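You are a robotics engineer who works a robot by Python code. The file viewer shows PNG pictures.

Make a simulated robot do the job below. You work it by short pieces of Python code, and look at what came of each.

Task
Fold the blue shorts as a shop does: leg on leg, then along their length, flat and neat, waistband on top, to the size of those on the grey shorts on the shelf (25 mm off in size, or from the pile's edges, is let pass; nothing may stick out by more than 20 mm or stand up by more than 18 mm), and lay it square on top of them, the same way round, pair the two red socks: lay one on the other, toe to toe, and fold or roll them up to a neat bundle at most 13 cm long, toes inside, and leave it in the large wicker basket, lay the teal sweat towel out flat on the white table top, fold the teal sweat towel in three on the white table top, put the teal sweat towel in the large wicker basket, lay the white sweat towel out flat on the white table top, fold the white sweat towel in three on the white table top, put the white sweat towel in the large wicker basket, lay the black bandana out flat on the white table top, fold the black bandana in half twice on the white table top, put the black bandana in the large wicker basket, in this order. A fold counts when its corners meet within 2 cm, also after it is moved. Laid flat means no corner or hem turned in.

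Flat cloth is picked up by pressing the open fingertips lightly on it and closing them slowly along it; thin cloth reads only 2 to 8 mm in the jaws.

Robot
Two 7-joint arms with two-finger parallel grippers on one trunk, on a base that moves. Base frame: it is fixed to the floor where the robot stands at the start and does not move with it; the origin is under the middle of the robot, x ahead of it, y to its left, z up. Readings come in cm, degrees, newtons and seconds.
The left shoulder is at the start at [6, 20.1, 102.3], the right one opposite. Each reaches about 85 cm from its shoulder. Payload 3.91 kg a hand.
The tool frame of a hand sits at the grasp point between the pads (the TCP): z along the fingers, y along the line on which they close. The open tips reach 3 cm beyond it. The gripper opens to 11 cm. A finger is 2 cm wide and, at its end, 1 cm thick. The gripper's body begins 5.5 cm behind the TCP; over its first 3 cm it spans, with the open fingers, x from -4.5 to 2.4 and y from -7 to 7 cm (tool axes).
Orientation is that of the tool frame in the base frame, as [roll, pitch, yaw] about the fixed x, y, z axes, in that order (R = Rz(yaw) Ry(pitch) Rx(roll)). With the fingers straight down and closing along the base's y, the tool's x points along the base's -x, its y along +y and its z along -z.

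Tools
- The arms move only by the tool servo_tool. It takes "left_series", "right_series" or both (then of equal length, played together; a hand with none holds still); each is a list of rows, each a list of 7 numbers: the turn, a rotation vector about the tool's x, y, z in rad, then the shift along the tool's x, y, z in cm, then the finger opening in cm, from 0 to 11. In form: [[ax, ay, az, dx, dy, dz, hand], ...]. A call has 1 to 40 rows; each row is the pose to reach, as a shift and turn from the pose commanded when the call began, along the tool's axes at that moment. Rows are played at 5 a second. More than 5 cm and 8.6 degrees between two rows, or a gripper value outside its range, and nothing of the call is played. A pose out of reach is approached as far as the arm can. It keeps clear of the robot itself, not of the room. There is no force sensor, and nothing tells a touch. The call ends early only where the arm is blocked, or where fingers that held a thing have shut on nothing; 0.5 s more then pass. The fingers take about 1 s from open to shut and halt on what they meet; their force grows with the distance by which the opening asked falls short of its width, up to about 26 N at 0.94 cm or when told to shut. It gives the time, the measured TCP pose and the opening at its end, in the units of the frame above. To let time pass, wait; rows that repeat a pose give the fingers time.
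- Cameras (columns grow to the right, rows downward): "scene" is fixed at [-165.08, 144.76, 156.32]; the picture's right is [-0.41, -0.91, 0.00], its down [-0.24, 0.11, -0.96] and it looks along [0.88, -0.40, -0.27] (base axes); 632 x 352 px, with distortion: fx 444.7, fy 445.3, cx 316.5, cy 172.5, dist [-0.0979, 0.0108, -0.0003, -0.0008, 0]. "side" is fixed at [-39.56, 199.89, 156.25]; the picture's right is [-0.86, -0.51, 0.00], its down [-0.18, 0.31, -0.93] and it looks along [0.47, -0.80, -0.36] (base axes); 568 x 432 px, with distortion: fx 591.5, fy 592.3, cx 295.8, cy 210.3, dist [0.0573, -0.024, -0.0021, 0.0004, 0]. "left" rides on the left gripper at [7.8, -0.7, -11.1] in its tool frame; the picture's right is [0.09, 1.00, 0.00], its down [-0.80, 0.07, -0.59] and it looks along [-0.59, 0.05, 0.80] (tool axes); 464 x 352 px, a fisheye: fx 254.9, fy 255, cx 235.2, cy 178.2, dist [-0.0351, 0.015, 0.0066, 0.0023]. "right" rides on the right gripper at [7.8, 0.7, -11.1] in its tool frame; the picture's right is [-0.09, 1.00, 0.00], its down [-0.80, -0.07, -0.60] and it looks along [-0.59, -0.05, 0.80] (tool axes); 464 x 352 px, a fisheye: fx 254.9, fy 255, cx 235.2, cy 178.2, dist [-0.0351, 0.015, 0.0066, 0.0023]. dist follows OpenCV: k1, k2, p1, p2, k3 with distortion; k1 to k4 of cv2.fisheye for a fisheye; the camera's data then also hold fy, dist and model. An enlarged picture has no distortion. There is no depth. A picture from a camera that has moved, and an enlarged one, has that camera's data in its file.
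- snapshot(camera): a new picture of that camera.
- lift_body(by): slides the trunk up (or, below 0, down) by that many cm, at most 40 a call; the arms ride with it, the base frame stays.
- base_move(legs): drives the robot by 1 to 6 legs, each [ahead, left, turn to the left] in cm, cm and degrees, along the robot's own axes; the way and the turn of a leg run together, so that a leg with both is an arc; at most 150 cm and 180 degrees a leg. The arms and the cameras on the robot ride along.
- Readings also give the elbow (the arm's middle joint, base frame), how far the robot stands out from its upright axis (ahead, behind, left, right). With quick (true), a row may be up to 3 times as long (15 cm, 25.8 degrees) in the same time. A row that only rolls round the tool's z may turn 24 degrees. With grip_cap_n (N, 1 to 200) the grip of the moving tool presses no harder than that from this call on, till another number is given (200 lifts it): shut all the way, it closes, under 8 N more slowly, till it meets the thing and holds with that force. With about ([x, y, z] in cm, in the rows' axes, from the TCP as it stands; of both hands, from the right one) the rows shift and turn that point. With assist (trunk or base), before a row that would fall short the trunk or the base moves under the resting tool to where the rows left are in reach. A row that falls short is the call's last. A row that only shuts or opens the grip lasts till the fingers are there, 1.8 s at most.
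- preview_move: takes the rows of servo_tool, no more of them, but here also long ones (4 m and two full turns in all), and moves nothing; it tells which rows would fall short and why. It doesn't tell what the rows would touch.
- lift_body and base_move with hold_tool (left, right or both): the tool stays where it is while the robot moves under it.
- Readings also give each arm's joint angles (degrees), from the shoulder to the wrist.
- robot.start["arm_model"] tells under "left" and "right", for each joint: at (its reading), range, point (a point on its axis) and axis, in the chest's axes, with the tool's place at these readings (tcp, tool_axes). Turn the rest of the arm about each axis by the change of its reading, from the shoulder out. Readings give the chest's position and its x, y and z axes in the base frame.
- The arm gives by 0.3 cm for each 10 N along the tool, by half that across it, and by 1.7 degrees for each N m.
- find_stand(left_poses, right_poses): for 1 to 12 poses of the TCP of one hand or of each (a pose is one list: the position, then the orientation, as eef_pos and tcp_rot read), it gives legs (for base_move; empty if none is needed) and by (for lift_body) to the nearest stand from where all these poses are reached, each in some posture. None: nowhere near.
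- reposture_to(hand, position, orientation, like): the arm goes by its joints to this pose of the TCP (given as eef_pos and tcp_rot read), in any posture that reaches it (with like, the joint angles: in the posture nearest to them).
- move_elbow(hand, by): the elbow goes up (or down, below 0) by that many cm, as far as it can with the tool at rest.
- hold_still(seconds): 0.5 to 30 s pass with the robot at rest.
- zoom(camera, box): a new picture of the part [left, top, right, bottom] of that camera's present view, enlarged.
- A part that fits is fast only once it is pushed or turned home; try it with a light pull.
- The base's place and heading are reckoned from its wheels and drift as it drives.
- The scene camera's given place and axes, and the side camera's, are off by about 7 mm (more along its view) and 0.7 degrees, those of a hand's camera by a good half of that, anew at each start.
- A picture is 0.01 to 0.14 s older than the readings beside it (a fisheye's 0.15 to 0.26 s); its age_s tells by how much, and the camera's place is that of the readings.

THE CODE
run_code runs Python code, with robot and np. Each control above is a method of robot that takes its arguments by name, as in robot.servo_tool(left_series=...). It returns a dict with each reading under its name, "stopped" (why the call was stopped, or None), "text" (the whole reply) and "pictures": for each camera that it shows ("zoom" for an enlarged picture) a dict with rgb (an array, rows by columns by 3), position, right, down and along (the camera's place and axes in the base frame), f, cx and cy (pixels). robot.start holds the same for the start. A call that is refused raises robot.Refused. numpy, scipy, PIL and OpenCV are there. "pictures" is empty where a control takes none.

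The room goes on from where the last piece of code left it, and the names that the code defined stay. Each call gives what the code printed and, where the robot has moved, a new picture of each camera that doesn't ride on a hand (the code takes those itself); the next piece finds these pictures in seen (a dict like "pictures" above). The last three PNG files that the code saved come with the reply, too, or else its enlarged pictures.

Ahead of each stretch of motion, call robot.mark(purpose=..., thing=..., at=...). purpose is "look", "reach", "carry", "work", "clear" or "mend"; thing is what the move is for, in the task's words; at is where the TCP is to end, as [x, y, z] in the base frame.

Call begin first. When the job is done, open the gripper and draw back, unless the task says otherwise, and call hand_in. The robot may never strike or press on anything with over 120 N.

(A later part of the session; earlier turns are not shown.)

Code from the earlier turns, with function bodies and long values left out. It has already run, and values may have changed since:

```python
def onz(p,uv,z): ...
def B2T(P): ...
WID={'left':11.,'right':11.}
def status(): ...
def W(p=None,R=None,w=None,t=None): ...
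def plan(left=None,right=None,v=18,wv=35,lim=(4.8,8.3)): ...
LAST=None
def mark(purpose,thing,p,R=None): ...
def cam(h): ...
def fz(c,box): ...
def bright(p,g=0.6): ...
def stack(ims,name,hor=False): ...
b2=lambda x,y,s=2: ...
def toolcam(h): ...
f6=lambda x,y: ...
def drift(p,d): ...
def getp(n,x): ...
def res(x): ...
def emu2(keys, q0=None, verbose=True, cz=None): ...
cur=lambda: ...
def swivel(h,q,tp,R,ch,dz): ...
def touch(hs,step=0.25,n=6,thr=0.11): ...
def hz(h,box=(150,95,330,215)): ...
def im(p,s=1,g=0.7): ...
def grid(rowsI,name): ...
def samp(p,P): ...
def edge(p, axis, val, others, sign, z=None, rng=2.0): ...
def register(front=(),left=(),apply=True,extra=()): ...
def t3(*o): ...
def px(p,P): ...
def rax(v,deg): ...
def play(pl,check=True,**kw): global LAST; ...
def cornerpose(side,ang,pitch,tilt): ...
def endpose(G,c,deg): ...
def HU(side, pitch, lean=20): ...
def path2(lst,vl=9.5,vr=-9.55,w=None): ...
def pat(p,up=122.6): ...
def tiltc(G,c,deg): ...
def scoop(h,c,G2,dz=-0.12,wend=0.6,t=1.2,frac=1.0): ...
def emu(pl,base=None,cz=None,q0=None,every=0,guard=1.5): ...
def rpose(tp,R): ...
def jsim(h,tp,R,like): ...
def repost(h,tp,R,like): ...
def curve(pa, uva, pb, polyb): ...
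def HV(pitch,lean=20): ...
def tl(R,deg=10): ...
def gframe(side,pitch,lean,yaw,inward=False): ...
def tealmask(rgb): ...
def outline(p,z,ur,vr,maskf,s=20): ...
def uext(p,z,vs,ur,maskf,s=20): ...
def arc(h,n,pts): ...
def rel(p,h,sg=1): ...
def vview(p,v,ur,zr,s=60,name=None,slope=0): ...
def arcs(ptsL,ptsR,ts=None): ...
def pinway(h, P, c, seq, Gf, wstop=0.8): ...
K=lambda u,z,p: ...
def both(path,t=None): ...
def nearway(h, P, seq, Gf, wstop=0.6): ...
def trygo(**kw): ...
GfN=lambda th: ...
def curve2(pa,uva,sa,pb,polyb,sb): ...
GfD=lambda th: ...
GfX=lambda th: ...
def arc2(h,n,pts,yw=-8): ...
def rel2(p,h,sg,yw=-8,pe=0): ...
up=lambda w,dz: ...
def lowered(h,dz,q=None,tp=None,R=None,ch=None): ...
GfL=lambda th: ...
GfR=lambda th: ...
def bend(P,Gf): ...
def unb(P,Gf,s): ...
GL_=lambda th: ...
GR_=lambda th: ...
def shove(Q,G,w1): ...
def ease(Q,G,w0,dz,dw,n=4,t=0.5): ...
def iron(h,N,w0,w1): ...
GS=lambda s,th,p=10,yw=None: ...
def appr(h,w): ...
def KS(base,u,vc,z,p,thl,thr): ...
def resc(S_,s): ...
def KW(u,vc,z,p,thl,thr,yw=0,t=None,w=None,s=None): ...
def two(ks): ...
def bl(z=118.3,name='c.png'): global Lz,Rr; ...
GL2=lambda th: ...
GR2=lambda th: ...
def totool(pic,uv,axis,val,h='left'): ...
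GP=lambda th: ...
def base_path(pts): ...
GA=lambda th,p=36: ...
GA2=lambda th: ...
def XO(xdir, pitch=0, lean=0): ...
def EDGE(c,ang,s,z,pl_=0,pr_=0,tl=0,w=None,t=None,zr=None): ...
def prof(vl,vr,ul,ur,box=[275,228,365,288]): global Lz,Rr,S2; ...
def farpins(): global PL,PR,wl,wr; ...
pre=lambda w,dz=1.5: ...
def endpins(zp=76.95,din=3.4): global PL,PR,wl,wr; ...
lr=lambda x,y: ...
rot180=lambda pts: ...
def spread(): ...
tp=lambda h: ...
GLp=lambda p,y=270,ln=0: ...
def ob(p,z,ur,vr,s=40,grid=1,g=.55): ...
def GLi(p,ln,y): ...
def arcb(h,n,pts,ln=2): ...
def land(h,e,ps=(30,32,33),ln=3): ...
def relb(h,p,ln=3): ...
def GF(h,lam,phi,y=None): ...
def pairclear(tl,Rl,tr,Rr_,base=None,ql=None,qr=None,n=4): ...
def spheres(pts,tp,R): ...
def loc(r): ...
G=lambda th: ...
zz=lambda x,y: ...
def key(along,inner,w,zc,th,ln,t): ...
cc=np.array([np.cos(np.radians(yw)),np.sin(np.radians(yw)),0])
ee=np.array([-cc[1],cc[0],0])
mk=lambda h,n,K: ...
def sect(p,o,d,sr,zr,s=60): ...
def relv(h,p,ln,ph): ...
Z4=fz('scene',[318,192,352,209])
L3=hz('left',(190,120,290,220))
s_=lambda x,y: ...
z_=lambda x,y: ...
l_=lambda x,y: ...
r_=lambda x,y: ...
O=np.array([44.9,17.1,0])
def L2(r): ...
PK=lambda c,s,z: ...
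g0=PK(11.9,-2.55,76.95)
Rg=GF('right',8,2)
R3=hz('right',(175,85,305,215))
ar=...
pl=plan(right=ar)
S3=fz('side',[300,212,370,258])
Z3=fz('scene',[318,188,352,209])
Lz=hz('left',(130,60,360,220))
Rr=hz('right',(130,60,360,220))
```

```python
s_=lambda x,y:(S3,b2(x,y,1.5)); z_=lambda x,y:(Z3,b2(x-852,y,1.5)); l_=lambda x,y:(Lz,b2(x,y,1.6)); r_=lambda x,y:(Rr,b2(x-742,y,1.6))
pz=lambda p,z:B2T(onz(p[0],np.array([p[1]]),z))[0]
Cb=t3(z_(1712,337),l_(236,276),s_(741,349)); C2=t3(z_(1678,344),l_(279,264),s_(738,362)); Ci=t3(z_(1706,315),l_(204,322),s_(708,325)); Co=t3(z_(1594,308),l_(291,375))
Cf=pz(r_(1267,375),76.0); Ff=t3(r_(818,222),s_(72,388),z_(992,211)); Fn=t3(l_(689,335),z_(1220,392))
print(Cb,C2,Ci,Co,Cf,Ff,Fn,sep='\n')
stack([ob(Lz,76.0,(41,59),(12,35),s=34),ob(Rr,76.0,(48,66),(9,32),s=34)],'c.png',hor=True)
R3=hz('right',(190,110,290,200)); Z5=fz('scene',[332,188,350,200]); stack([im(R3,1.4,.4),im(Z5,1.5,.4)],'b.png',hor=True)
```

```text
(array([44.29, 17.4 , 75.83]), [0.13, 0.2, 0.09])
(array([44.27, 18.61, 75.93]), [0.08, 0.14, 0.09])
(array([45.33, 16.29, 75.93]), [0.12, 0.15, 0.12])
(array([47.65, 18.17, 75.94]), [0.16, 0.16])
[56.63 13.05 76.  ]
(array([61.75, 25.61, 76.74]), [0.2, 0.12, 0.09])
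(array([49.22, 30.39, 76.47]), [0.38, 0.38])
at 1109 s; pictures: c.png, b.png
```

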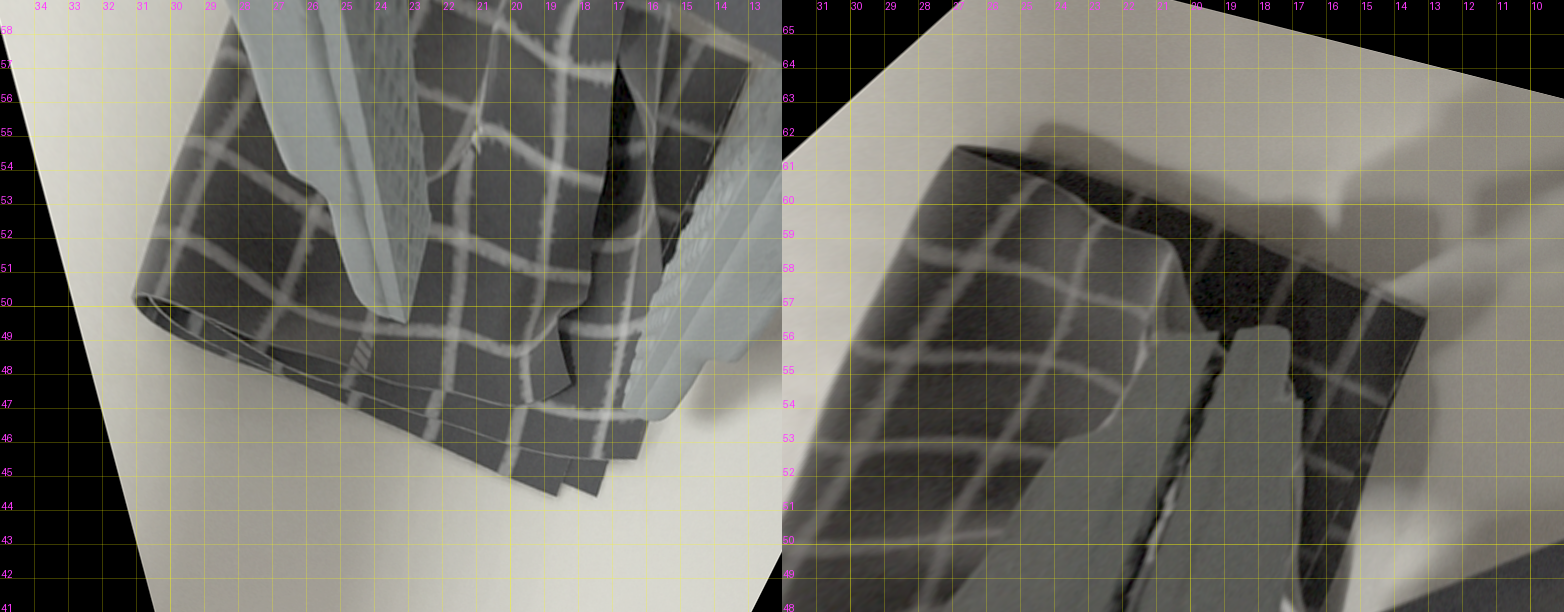

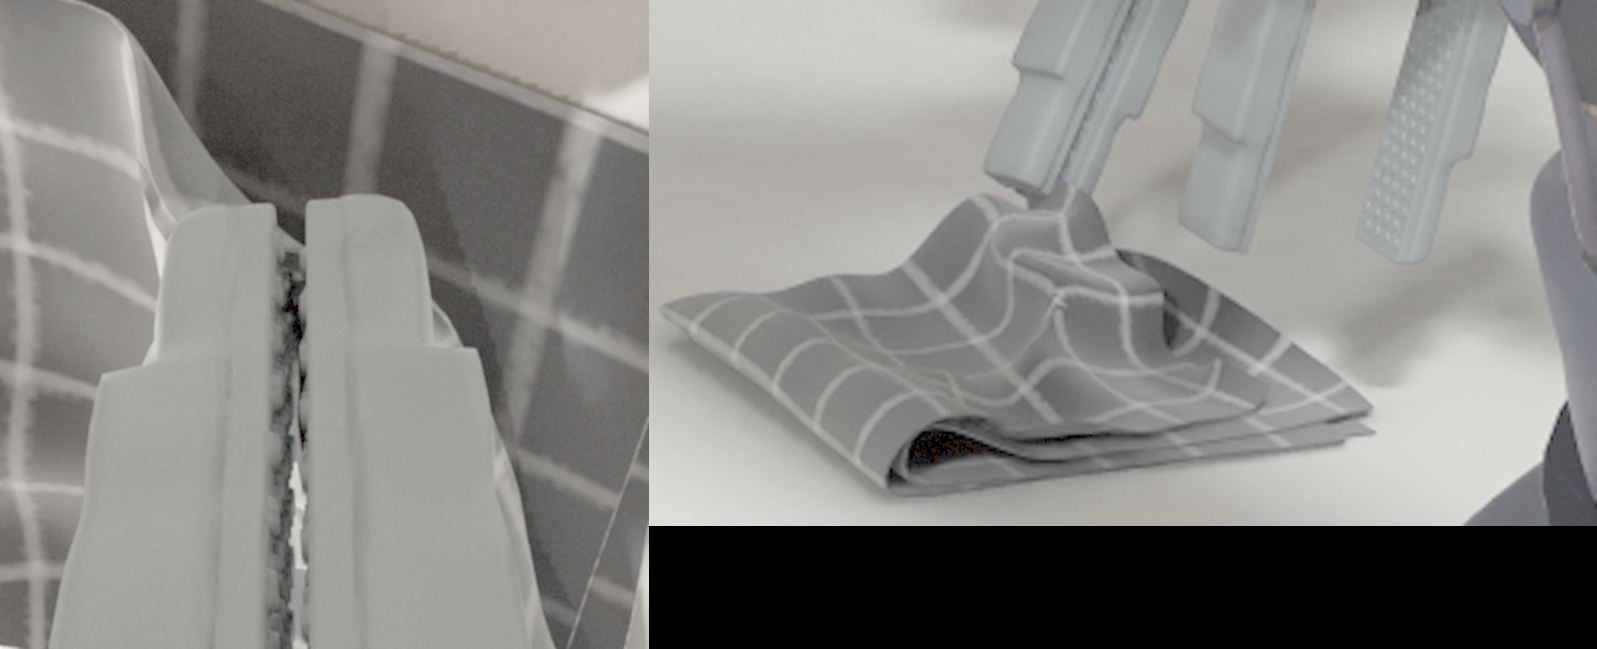

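```python
yw=-21; cc=np.array([np.cos(np.radians(yw)),np.sin(np.radians(yw)),0]); ee=np.array([-cc[1],cc[0],0]); O=np.array([44.35,17.45,0])
ar=[W(PK(12.0,-3.9,80.8),GF('right',8,28),t=.6),W(PK(11.0,-4.9,82.6),GF('right',8,24),t=.7)]
al=[W(t=.6),W(PK(1.6,-0.6,80.0),GF('left',10,8,-14),4.4,.7)]
pl=plan(left=al,right=ar); emu(pl,guard=1)
mark('mend','black bandana',ar[-1]['p'],ar[-1]['R'])
try: play(pl)
except RuntimeError as e: print(e)
status()
S3=fz('side',[300,208,370,258]); Z3=fz('scene',[318,186,352,209]); stack([im(S3,1.5,.42),im(Z3,1.5,.42)],'a.png',hor=True)
Lz=hz('left',(130,60,360,220)); Rr=hz('right',(130,60,360,220)); stack([im(Lz,1.6,.42),im(Rr,1.6,.42)],'b.png',hor=True)
```

```text
left rows 9 q [-18.  57.  30. 108. -71.  56.  81.] elbow [ 40.  39. 123.] wrist [ 41.  15. 103.] err 0.03 {}
right rows 9 q [  26.   61.   55.   96.  -56.   52. -112.] elbow [ 40. -17. 113.] wrist [ 56.   8. 104.] err 0.02 {'table': 7.5}
arm-arm 2.8
t 1111.4 base [ 7.11 21.26] -0.5 chest z 102.44
  left tip [46.12 17.35 79.95] dev [ 0.06 -0.08 -0.05] 0.31 w 4.48 elbow [ 40.35  39.5  122.5 ] q [-17.9, 57.6, 30.4, 107.5, -71.4, 57.2, 81.9]
  right tip [56.27 18.12 82.51] dev [-0.1   0.04 -0.09] 0.37 w 0.17 elbow [ 39.32 -16.79 113.  ] q [26.7, 61.5, 55.3, 96.5, -56.7, 52.0, -111.9]
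at 1111 s; pictures: scene, side, a.png, b.png
```

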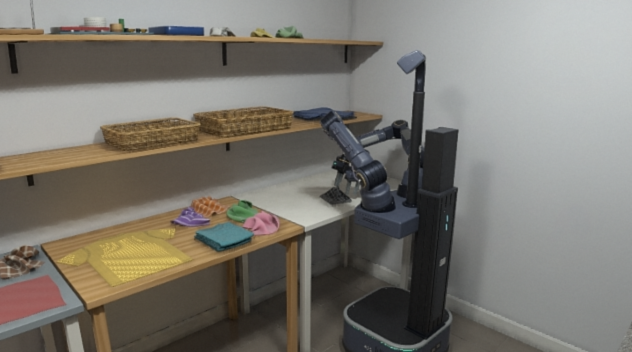

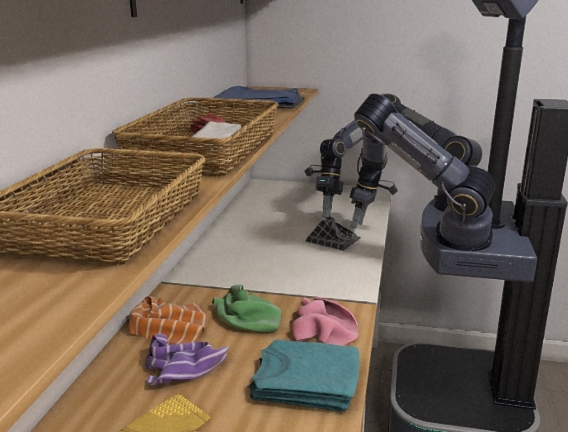

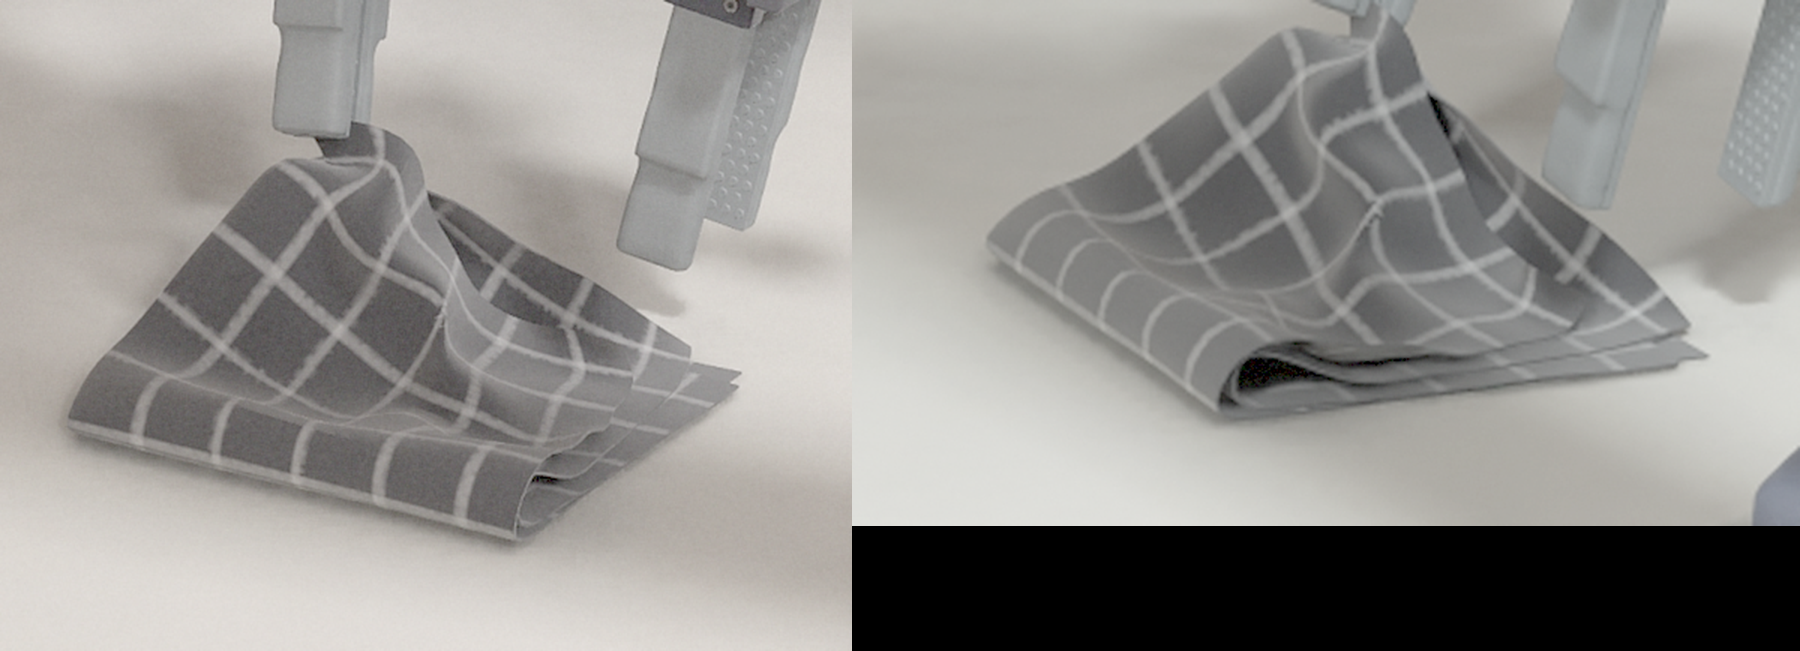

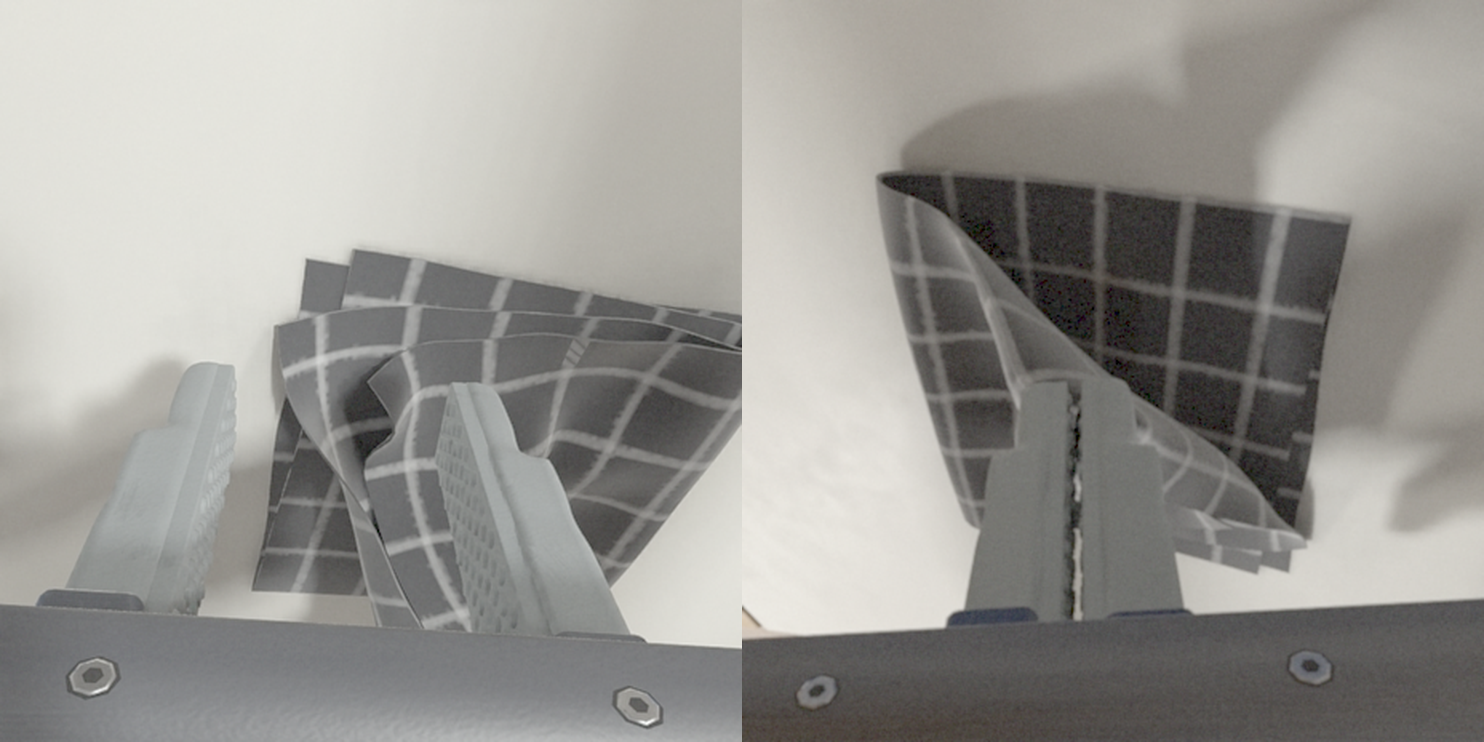

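```python
status()
```

```text
t 1111.4 base [ 7.11 21.26] -0.5 chest z 102.44
  left tip [46.12 17.35 79.95] dev [ 0.06 -0.08 -0.05] 0.31 w 4.48 elbow [ 40.35  39.5  122.5 ] q [-17.9, 57.6, 30.4, 107.5, -71.4, 57.2, 81.9]
  right tip [56.27 18.12 82.51] dev [-0.1   0.04 -0.09] 0.37 w 0.17 elbow [ 39.32 -16.79 113.  ] q [26.7, 61.5, 55.3, 96.5, -56.7, 52.0, -111.9]
at 1111 s; pictures: none, as the robot has not moved
```

```python
S3=fz('side',[300,208,370,258]); Z3=fz('scene',[318,186,352,209]); Lz=hz('left',(130,60,360,220)); Rr=cam('right'); Lf=cam('left')
print(S3['rgb'].shape,Z3['rgb'].shape,Lz['rgb'].shape)
stack([im(S3,2,.5),im(Z3,2,.5)],'a.png'); im(Lz,2,.5).save('b.png'); stack([im(Rr,2,.5),im(Lf,2,.5)],'c.png')
```

```text
(434, 568, 3) (351, 632, 3) (464, 464, 3)
at 1111 s; pictures: a.png, b.png, c.png
```

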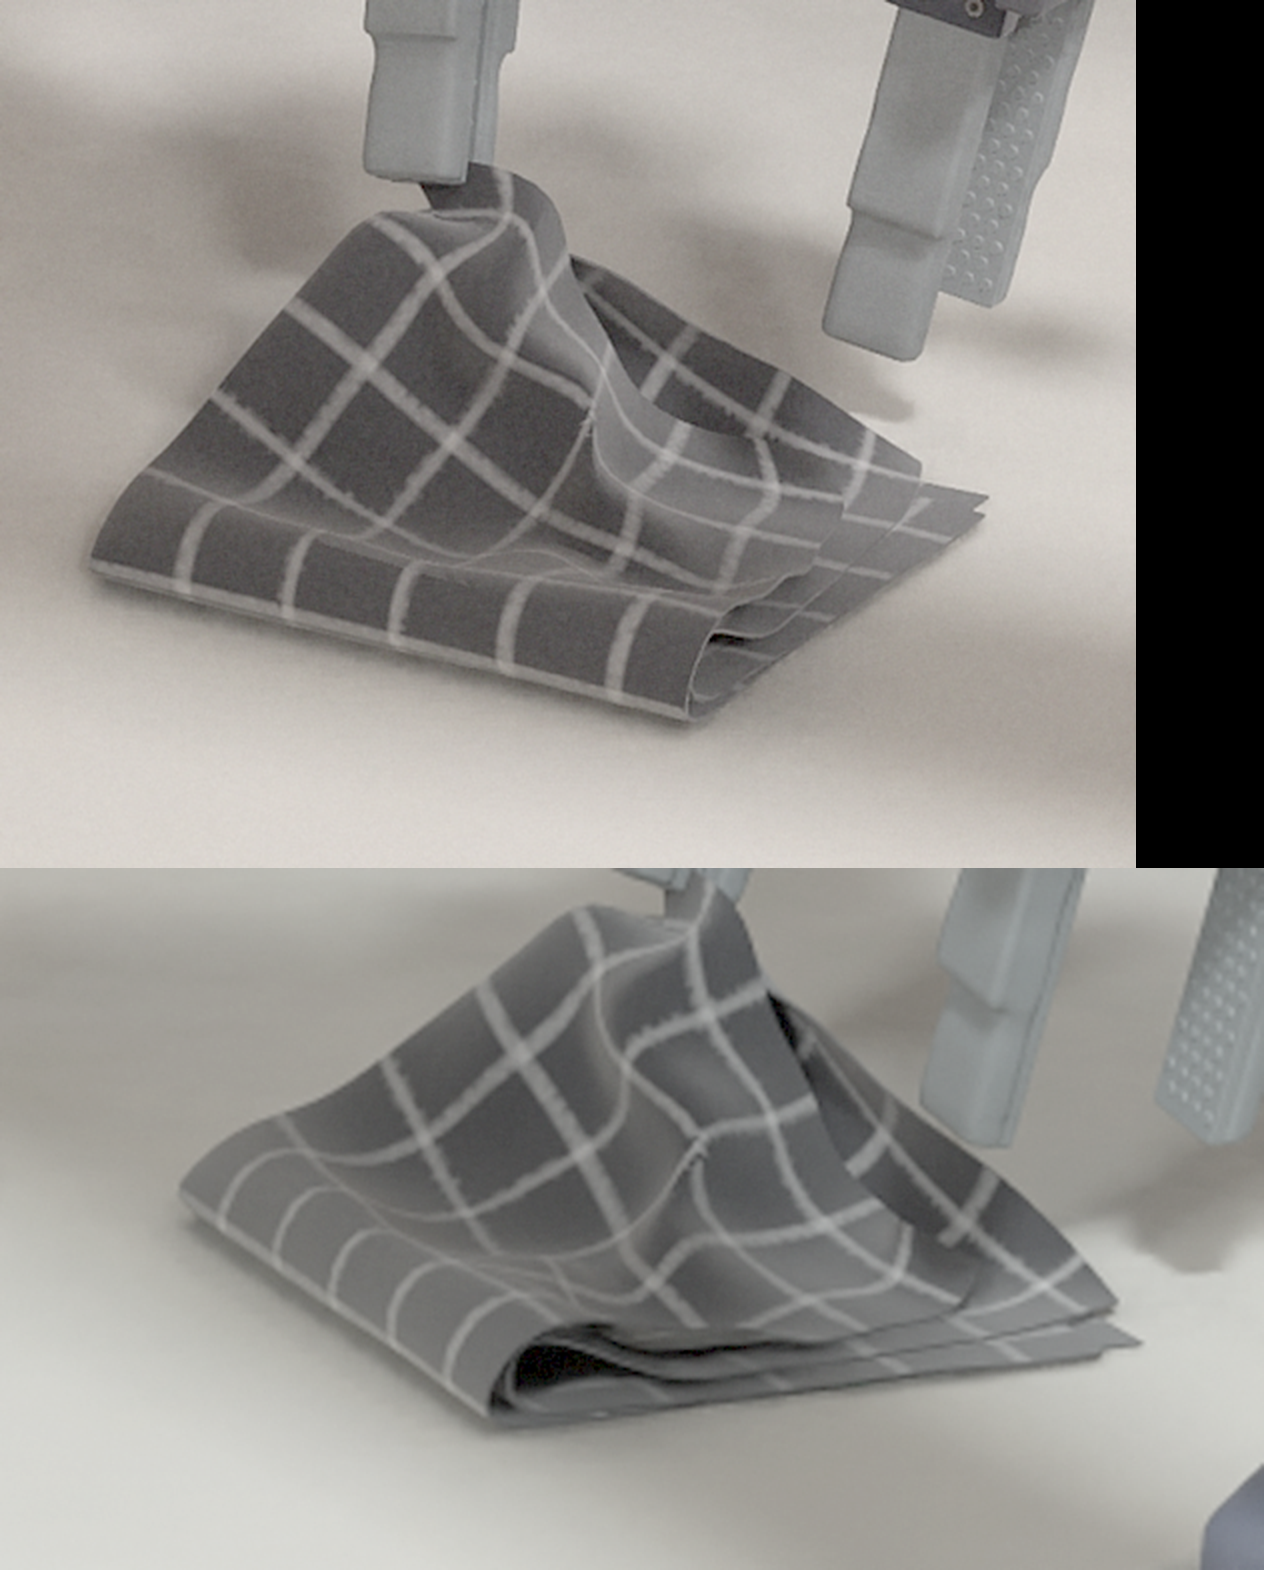

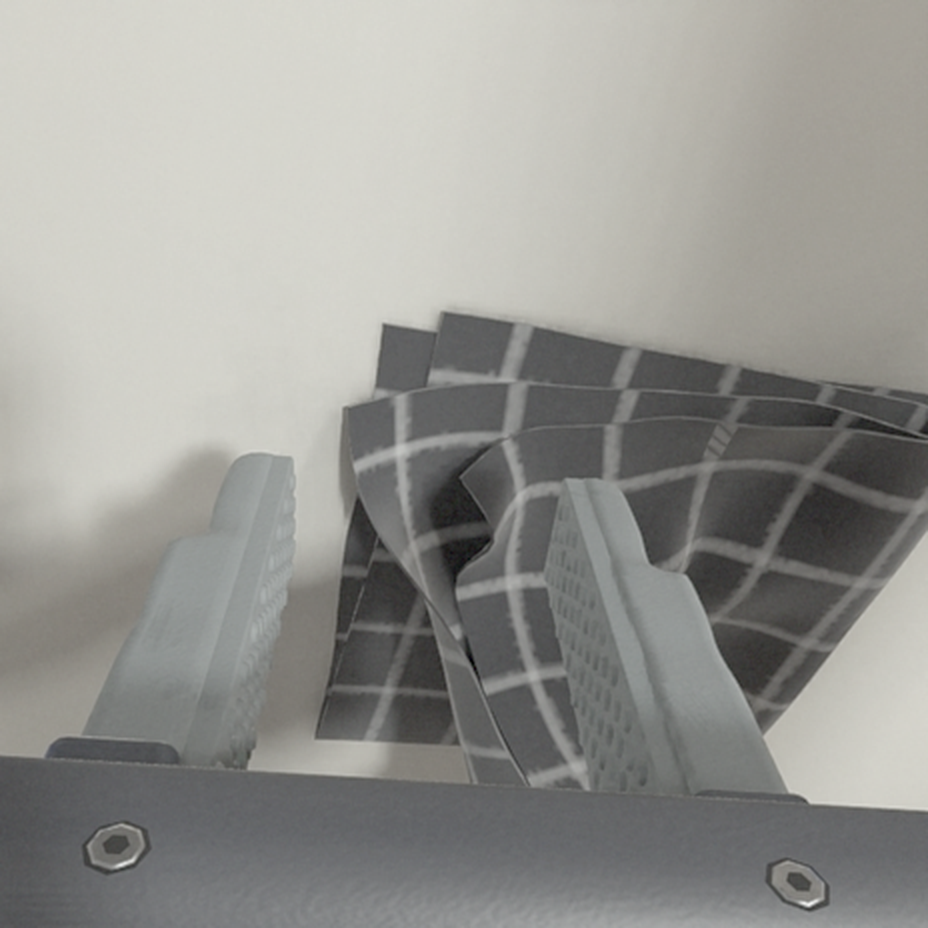

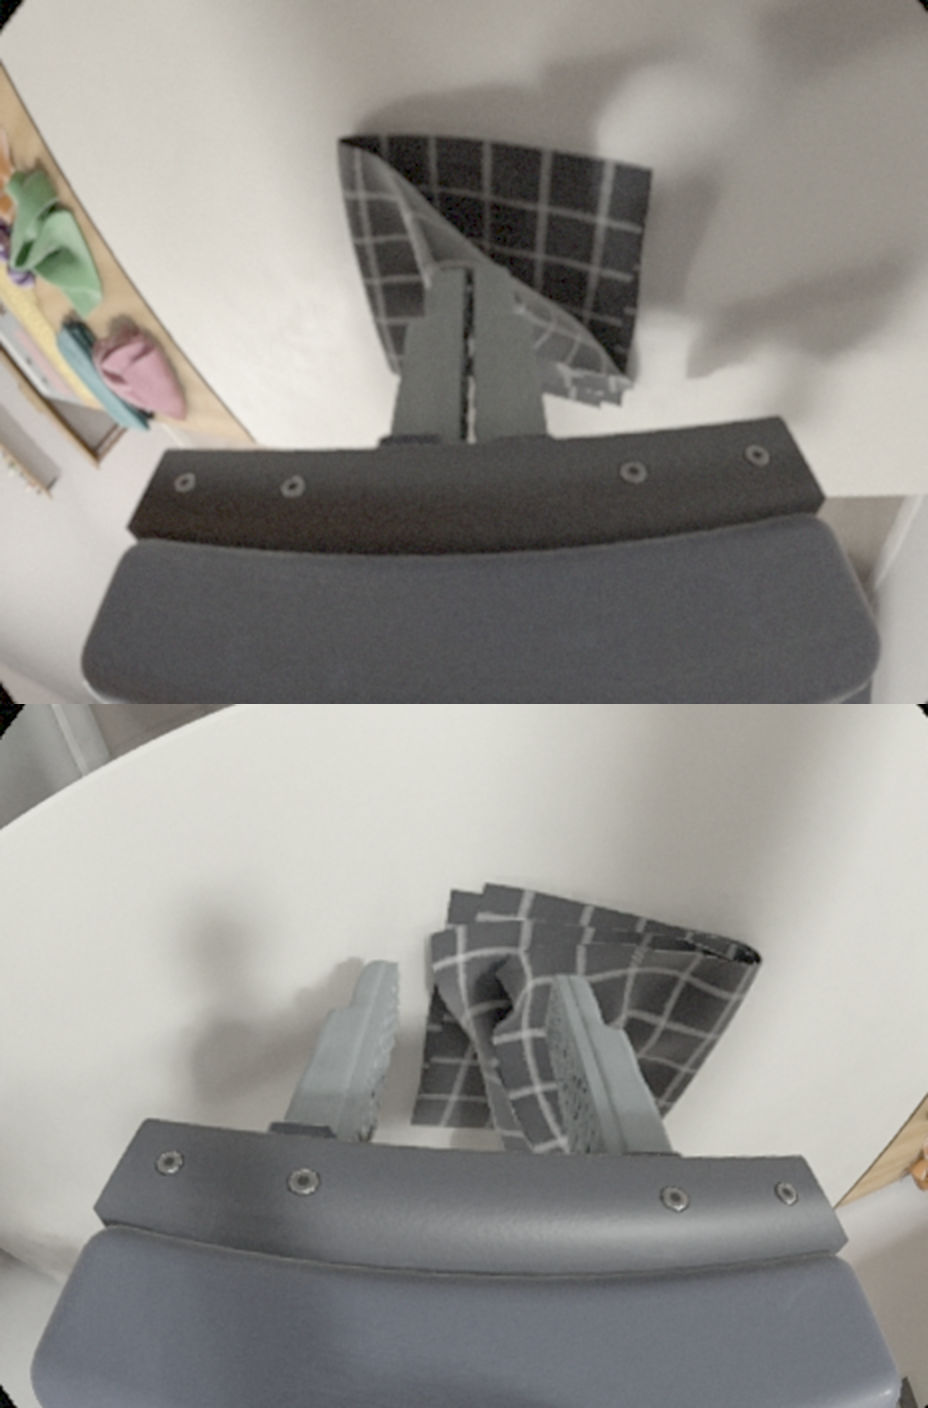

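```python
pts={'bottom':((990,497),(1143,1344),(384,324)),'second':((985,514),(1103,1355),(443,312)),'inner':((921,463),(1117,1303),(343,408)),
'in1':((872,427),(1082,1252),(357,470)),'in2':((787,372),(990,1172),(410,570)),'in3':((696,324),(893,1103),(447,660)),
'outer':((843,500),(980,1270),(459,478)),'out1':((757,436),(908,1226),(492,537)),'out2':((680,422),(882,1203),(457,597))}
for k,(a,b,c) in pts.items():
    b=(b[0],b[1]-868)
    print(k,L2(t3((S3,b2(*a)),(Z3,b2(*b)),(Lz,b2(*c)))),'| no scene',L2(t3((S3,b2(*a)),(Lz,b2(*c))))[0])
a=im(fz('side',[336,222,366,245]),2,.5); b=im(fz('scene',[333,194,351,206]),2,.5); stack([a,b],'a.png')
```

```text
bottom ('c -0.02 s 0.07 z 75.86', array([44.31, 17.39, 75.86]), [0.14, 0.09, 0.21]) | no scene c -0.03 s 0.04 z 75.95
second ('c -0.45 s -1.02 z 75.95', array([44.29, 18.56, 75.95]), [0.12, 0.12, 0.19]) | no scene c -0.46 s -1.04 z 76.05
inner ('c 1.86 s 0.56 z 76.02', array([45.89, 16.26, 76.02]), [0.17, 0.1, 0.2]) | no scene c 1.83 s 0.58 z 76.11
in1 ('c 2.82 s 0.22 z 76.78', array([46.9 , 16.24, 76.78]), [0.14, 0.1, 0.22]) | no scene c 2.81 s 0.19 z 76.86
in2 ('c 4.23 s -1.06 z 78.17', array([48.67, 16.92, 78.17]), [0.15, 0.15, 0.27]) | no scene c 4.20 s -1.08 z 78.29
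in3 ('c 5.87 s -2.19 z 79.25', array([50.61, 17.39, 79.25]), [0.19, 0.22, 0.27]) | no scene c 5.82 s -2.12 z 79.39
outer ('c 2.61 s -2.07 z 76.52', array([47.53, 18.45, 76.52]), [0.64, 0.16, 0.51]) | no scene c 2.64 s -2.09 z 76.38
out1 ('c 3.86 s -2.96 z 77.43', array([49.02, 18.83, 77.43]), [0.09, 0.14, 0.18]) | no scene c 3.85 s -2.96 z 77.54
out2 ('c 5.83 s -2.62 z 77.25', array([50.73, 17.8 , 77.25]), [0.11, 0.18, 0.28]) | no scene c 5.84 s -2.68 z 77.36
at 1111 s; pictures: a.png
```

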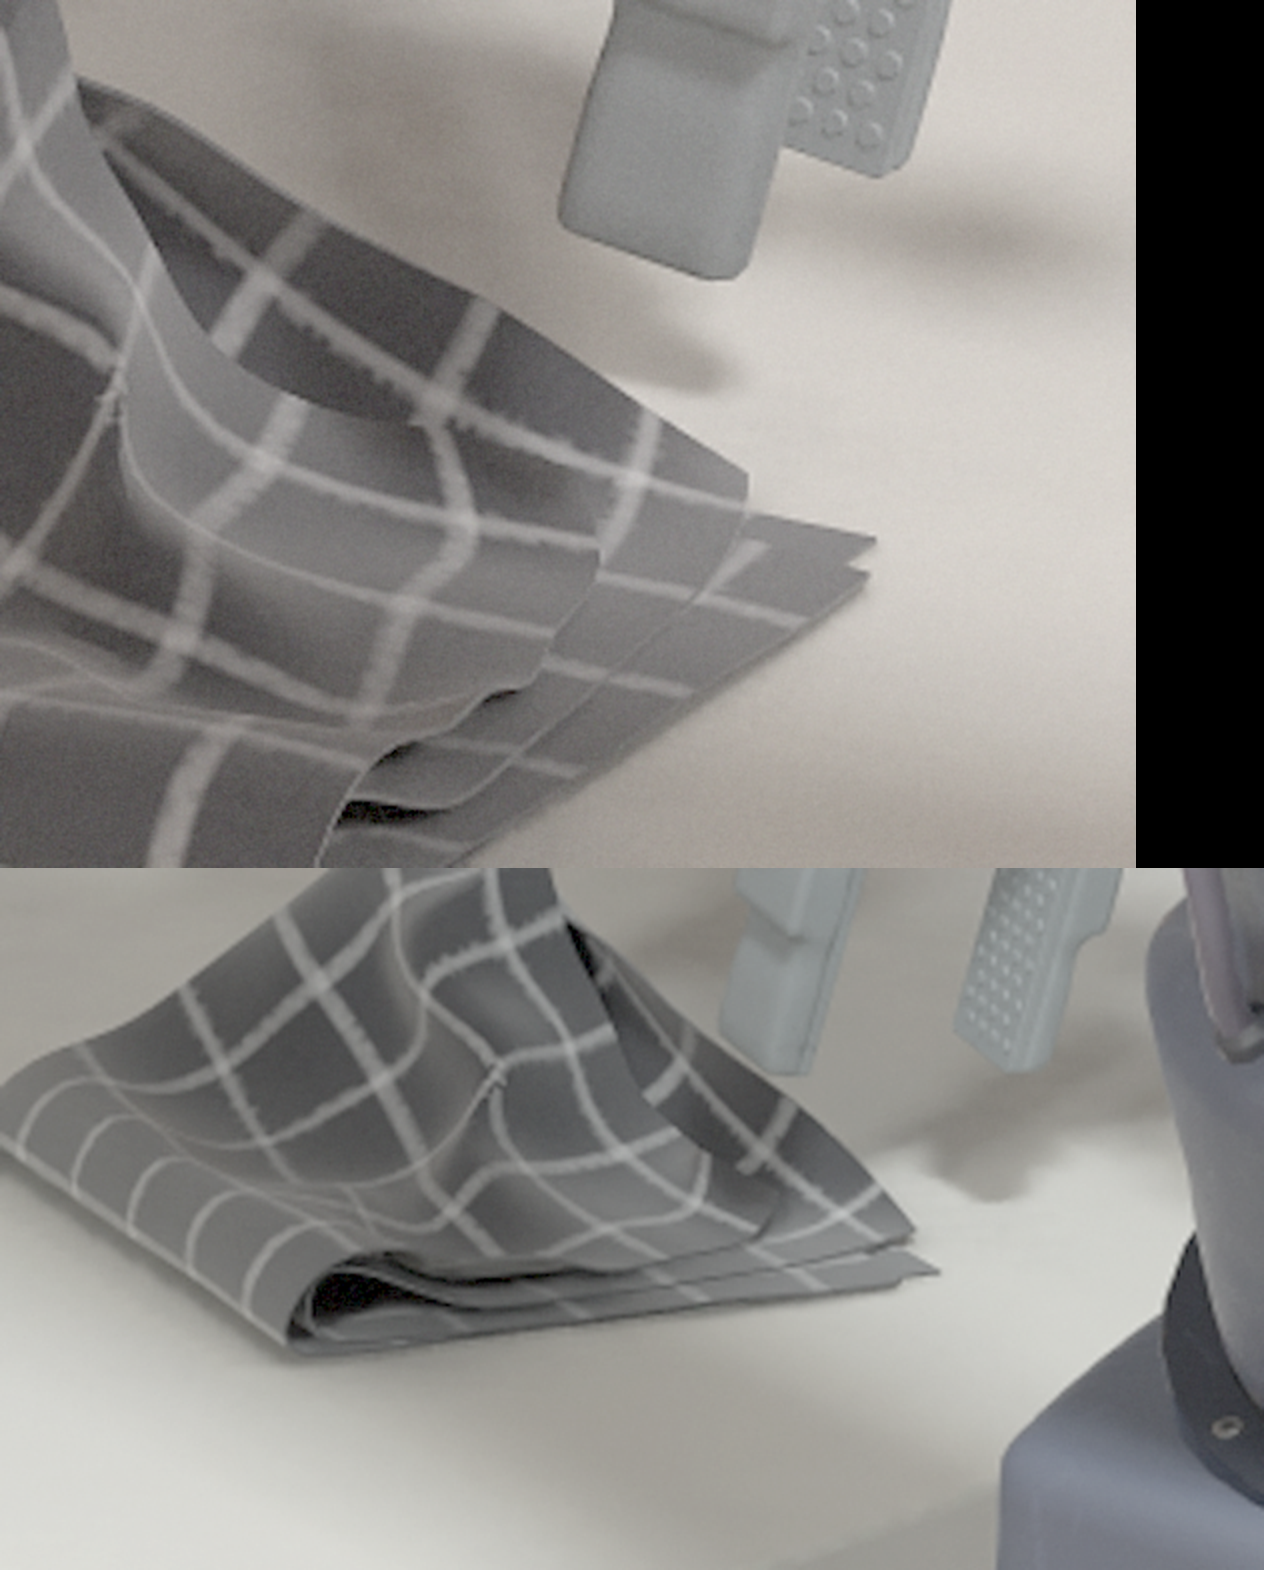

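```python
yg=-14; co=np.array([np.sin(np.radians(yg)),-np.cos(np.radians(yg)),0])
Gf=lambda th:GF('left',14,-th,yg)
Pg=PK(2.7,-1.15,76.62)
w0=pinway('left',Pg,co,[(-2,2.6,.7)],Gf)[0]
wp=W(w0['p']-2.0*w0['R'][:,2],w0['R'],2.6,.6)
pl=plan(left=[wp,w0]); emu(pl,guard=1.0)
mark('mend','black bandana',w0['p'],w0['R']); play(pl); status()
S4=fz('side',[330,214,370,245]); Z4=fz('scene',[331,192,353,207]); Lz=hz('left',(160,80,320,200))
stack([im(S4,1.5,.5),im(Z4,1.5,.5)],'a.png'); im(Lz,2,.5).save('b.png')
```

```text
left rows 9 q [-16.  60.  27. 110. -82.  47.  90.] elbow [ 42.  39. 121.] wrist [41. 17. 99.] err 0.02 {}
arm-arm 2.9
t 1113.5 base [ 7.11 21.26] -0.5 chest z 102.44
  left tip [47.02 16.26 76.49] dev [ 0.05 -0.03 -0.08] 0.19 w 2.77 elbow [ 41.25  39.34 121.1 ] q [-16.7, 60.3, 26.5, 109.8, -82.1, 46.5, 90.3]
  right tip [56.29 18.1  82.5 ] dev [-0.09  0.02 -0.1 ] 0.37 w 0.17 elbow [ 39.32 -16.79 113.  ] q [26.7, 61.5, 55.3, 96.5, -56.7, 52.0, -111.9]
at 1114 s; pictures: scene, side, a.png, b.png
```

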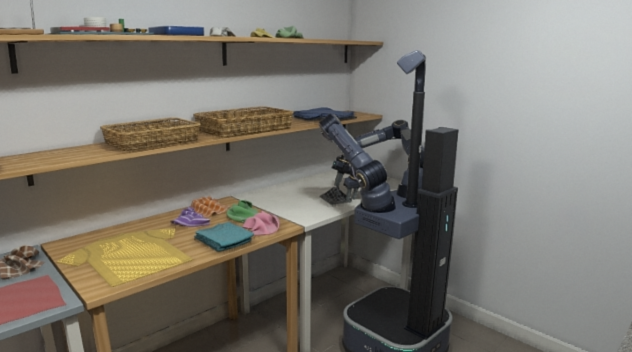

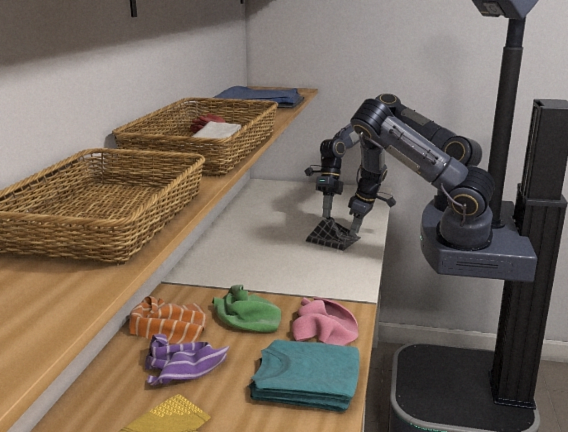

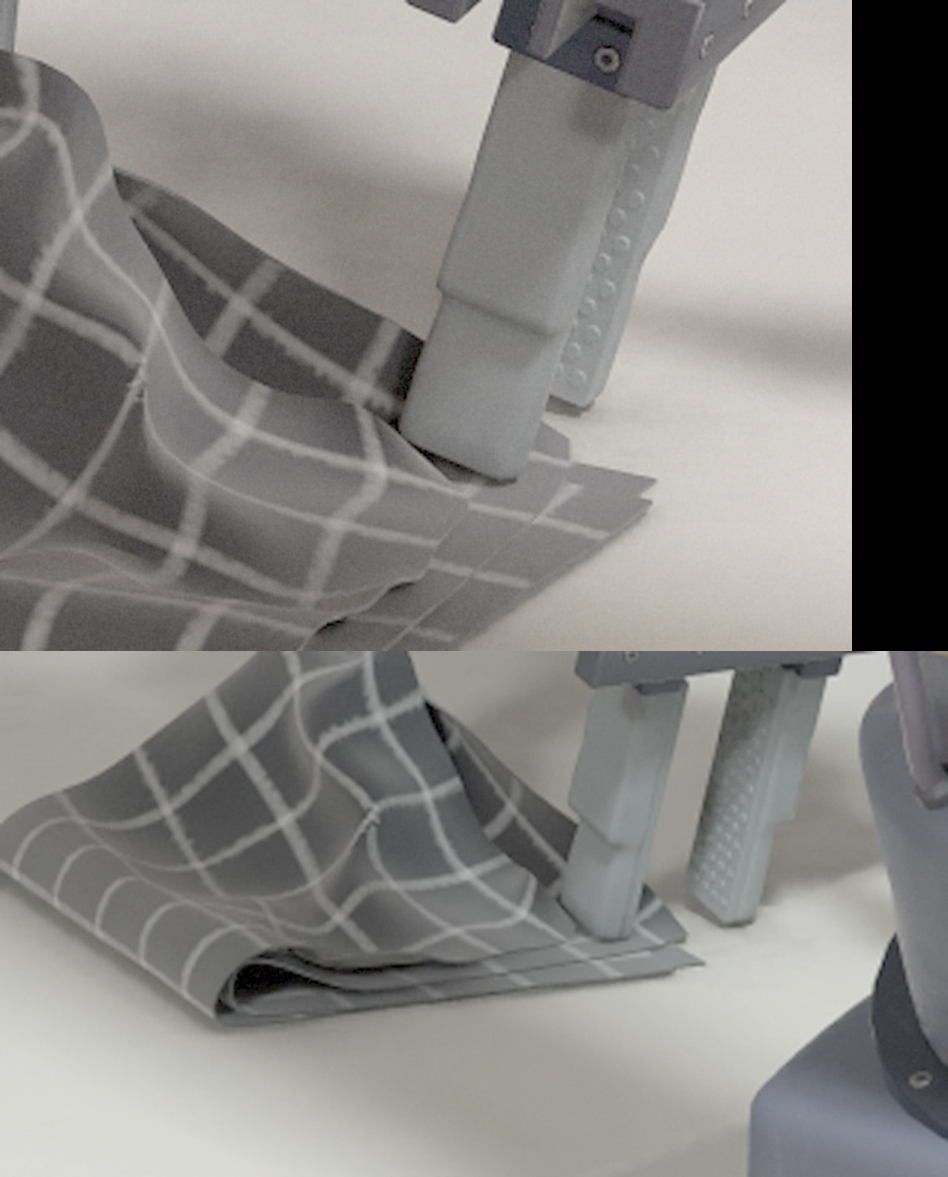

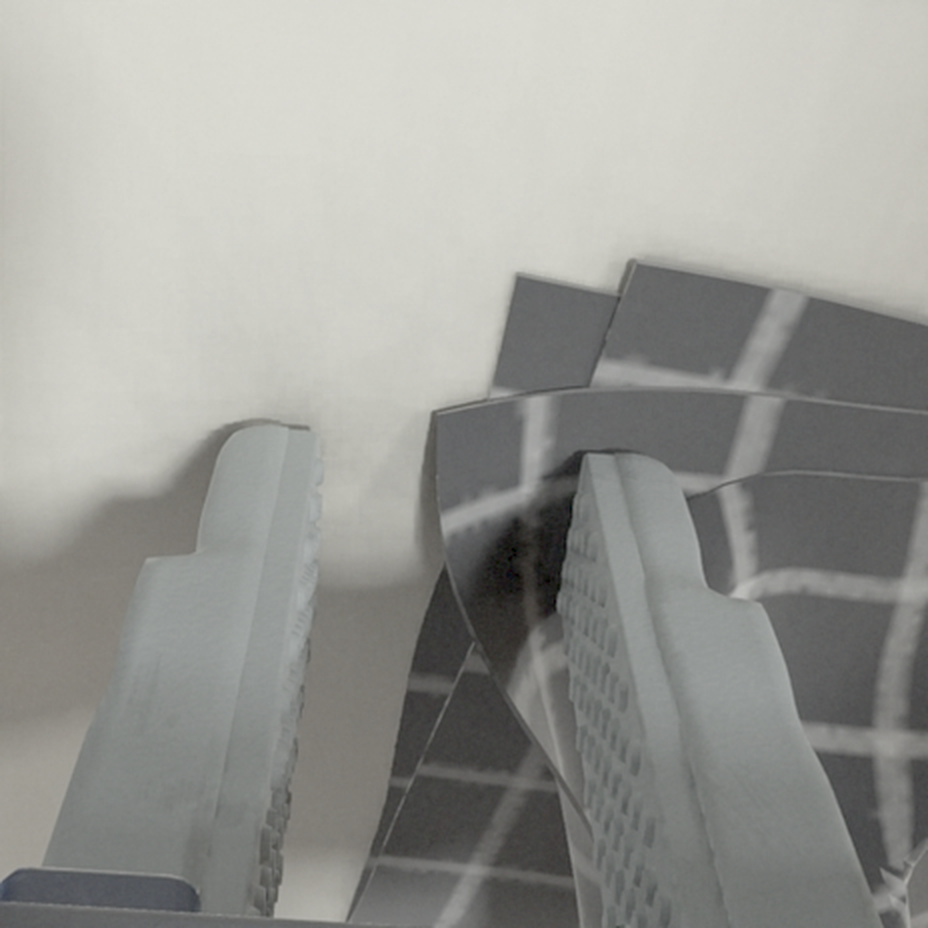

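```python
ws=pinway('left',Pg+[0,0,0.03],co,[(1,1.7,.6),(2,0.8,.9),(2,0,.8),(2,0,.4)],Gf,wstop=0.3)
trygo(left=ws); status()
S4=fz('side',[330,214,370,245]); Z4=fz('scene',[331,192,353,207]); Lz=hz('left',(160,80,320,200))
stack([im(S4,1.5,.5),im(Z4,1.5,.5)],'a.png'); im(Lz,2,.5).save('b.png')
```

```text
t 1127.1 base [ 7.11 21.26] -0.5 chest z 102.44
  left tip [47.3  17.36 76.68] dev [ 0.05 -0.05  0.03] 0.17 w 0.54 elbow [ 41.08  41.79 121.4 ] q [-12.5, 58.0, 26.6, 112.4, -83.7, 41.5, 89.6]
  right tip [56.28 18.12 82.5 ] dev [-0.09  0.03 -0.1 ] 0.37 w 0.17 elbow [ 39.32 -16.79 113.  ] q [26.7, 61.5, 55.3, 96.5, -56.7, 52.0, -111.9]
at 1127 s; pictures: scene, side, a.png, b.png
```

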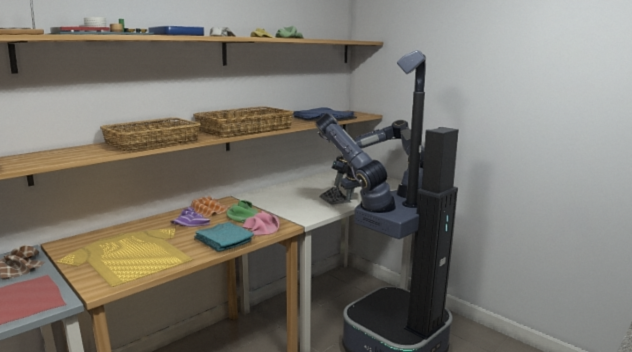

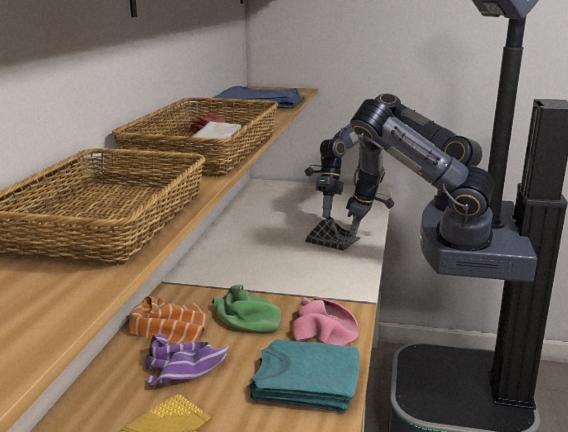

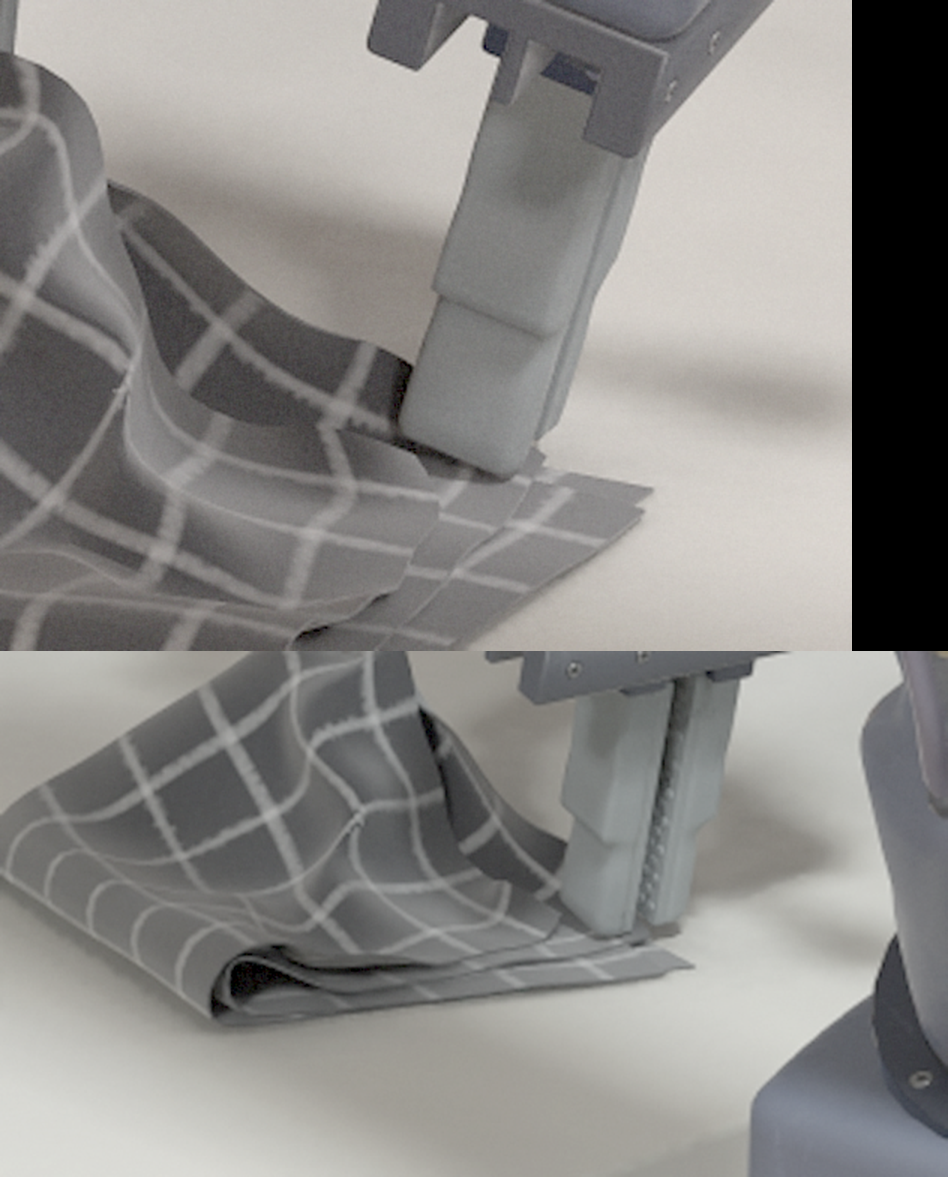

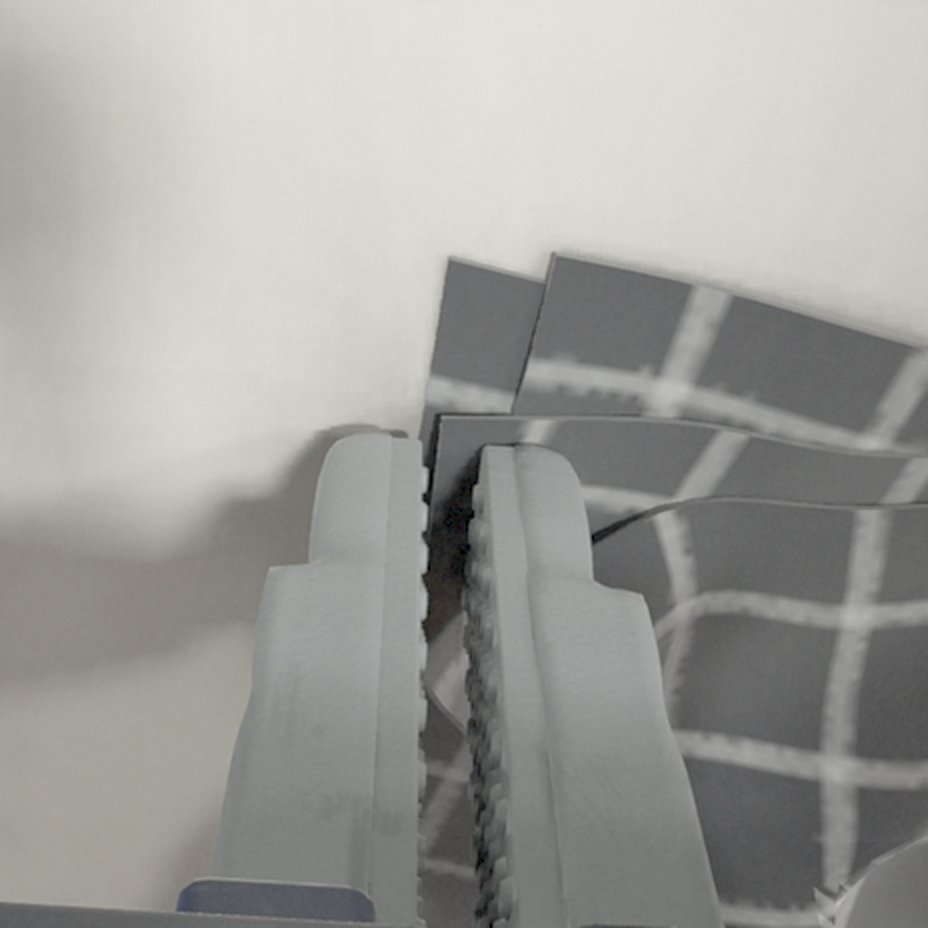

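```python
print(LAST['text']); print(WID)
Lz2=hz('left',(205,125,275,178)); Rz_=hz('right',(240,130,350,215)); im(Lz2,2,.45).save('b.png'); im(Rz_,2,.5).save('c.png')
```

```text
t: 1127.1
left_eef_pos: [37.16, 33.9, 79.59]
left_tcp_rot: [-178.0, 14.1, -170.9]
left_width: 0.54
left_joint angles: [-12.5, 58.0, 26.6, 112.4, -83.7, 41.5, 89.6]
left_elbow: [22.8, 54.1, 121.4]
right_eef_pos: [46.36, 36.84, 85.21]
right_tcp_rot: [-155.6, 7.2, 5.1]
right_width: 0.17
right_joint angles: [26.7, 61.5, 55.3, 96.5, -56.7, 52.0, -111.9]
right_elbow: [43.6, -0.7, 113.0]
left joints allow a turn about the tool's z of: [260.0, -210.0]
trunk travel left (down, up): [-46.9, 12.1]
robot x, y, heading: [-0.72, 22.13, 22.0]
stands out: [59.0, 29.0, 29.0, 46.0]
chest position: [-0.67, 22.4, 102.44]
chest axes: [[0.9262, 0.3771, -0.0022], [-0.3771, 0.9262, 0.0006], [0.0023, 0.0003, 1.0]]
{'left': 0.0, 'right': 0.0}
at 1127 s; pictures: b.png, c.png
```

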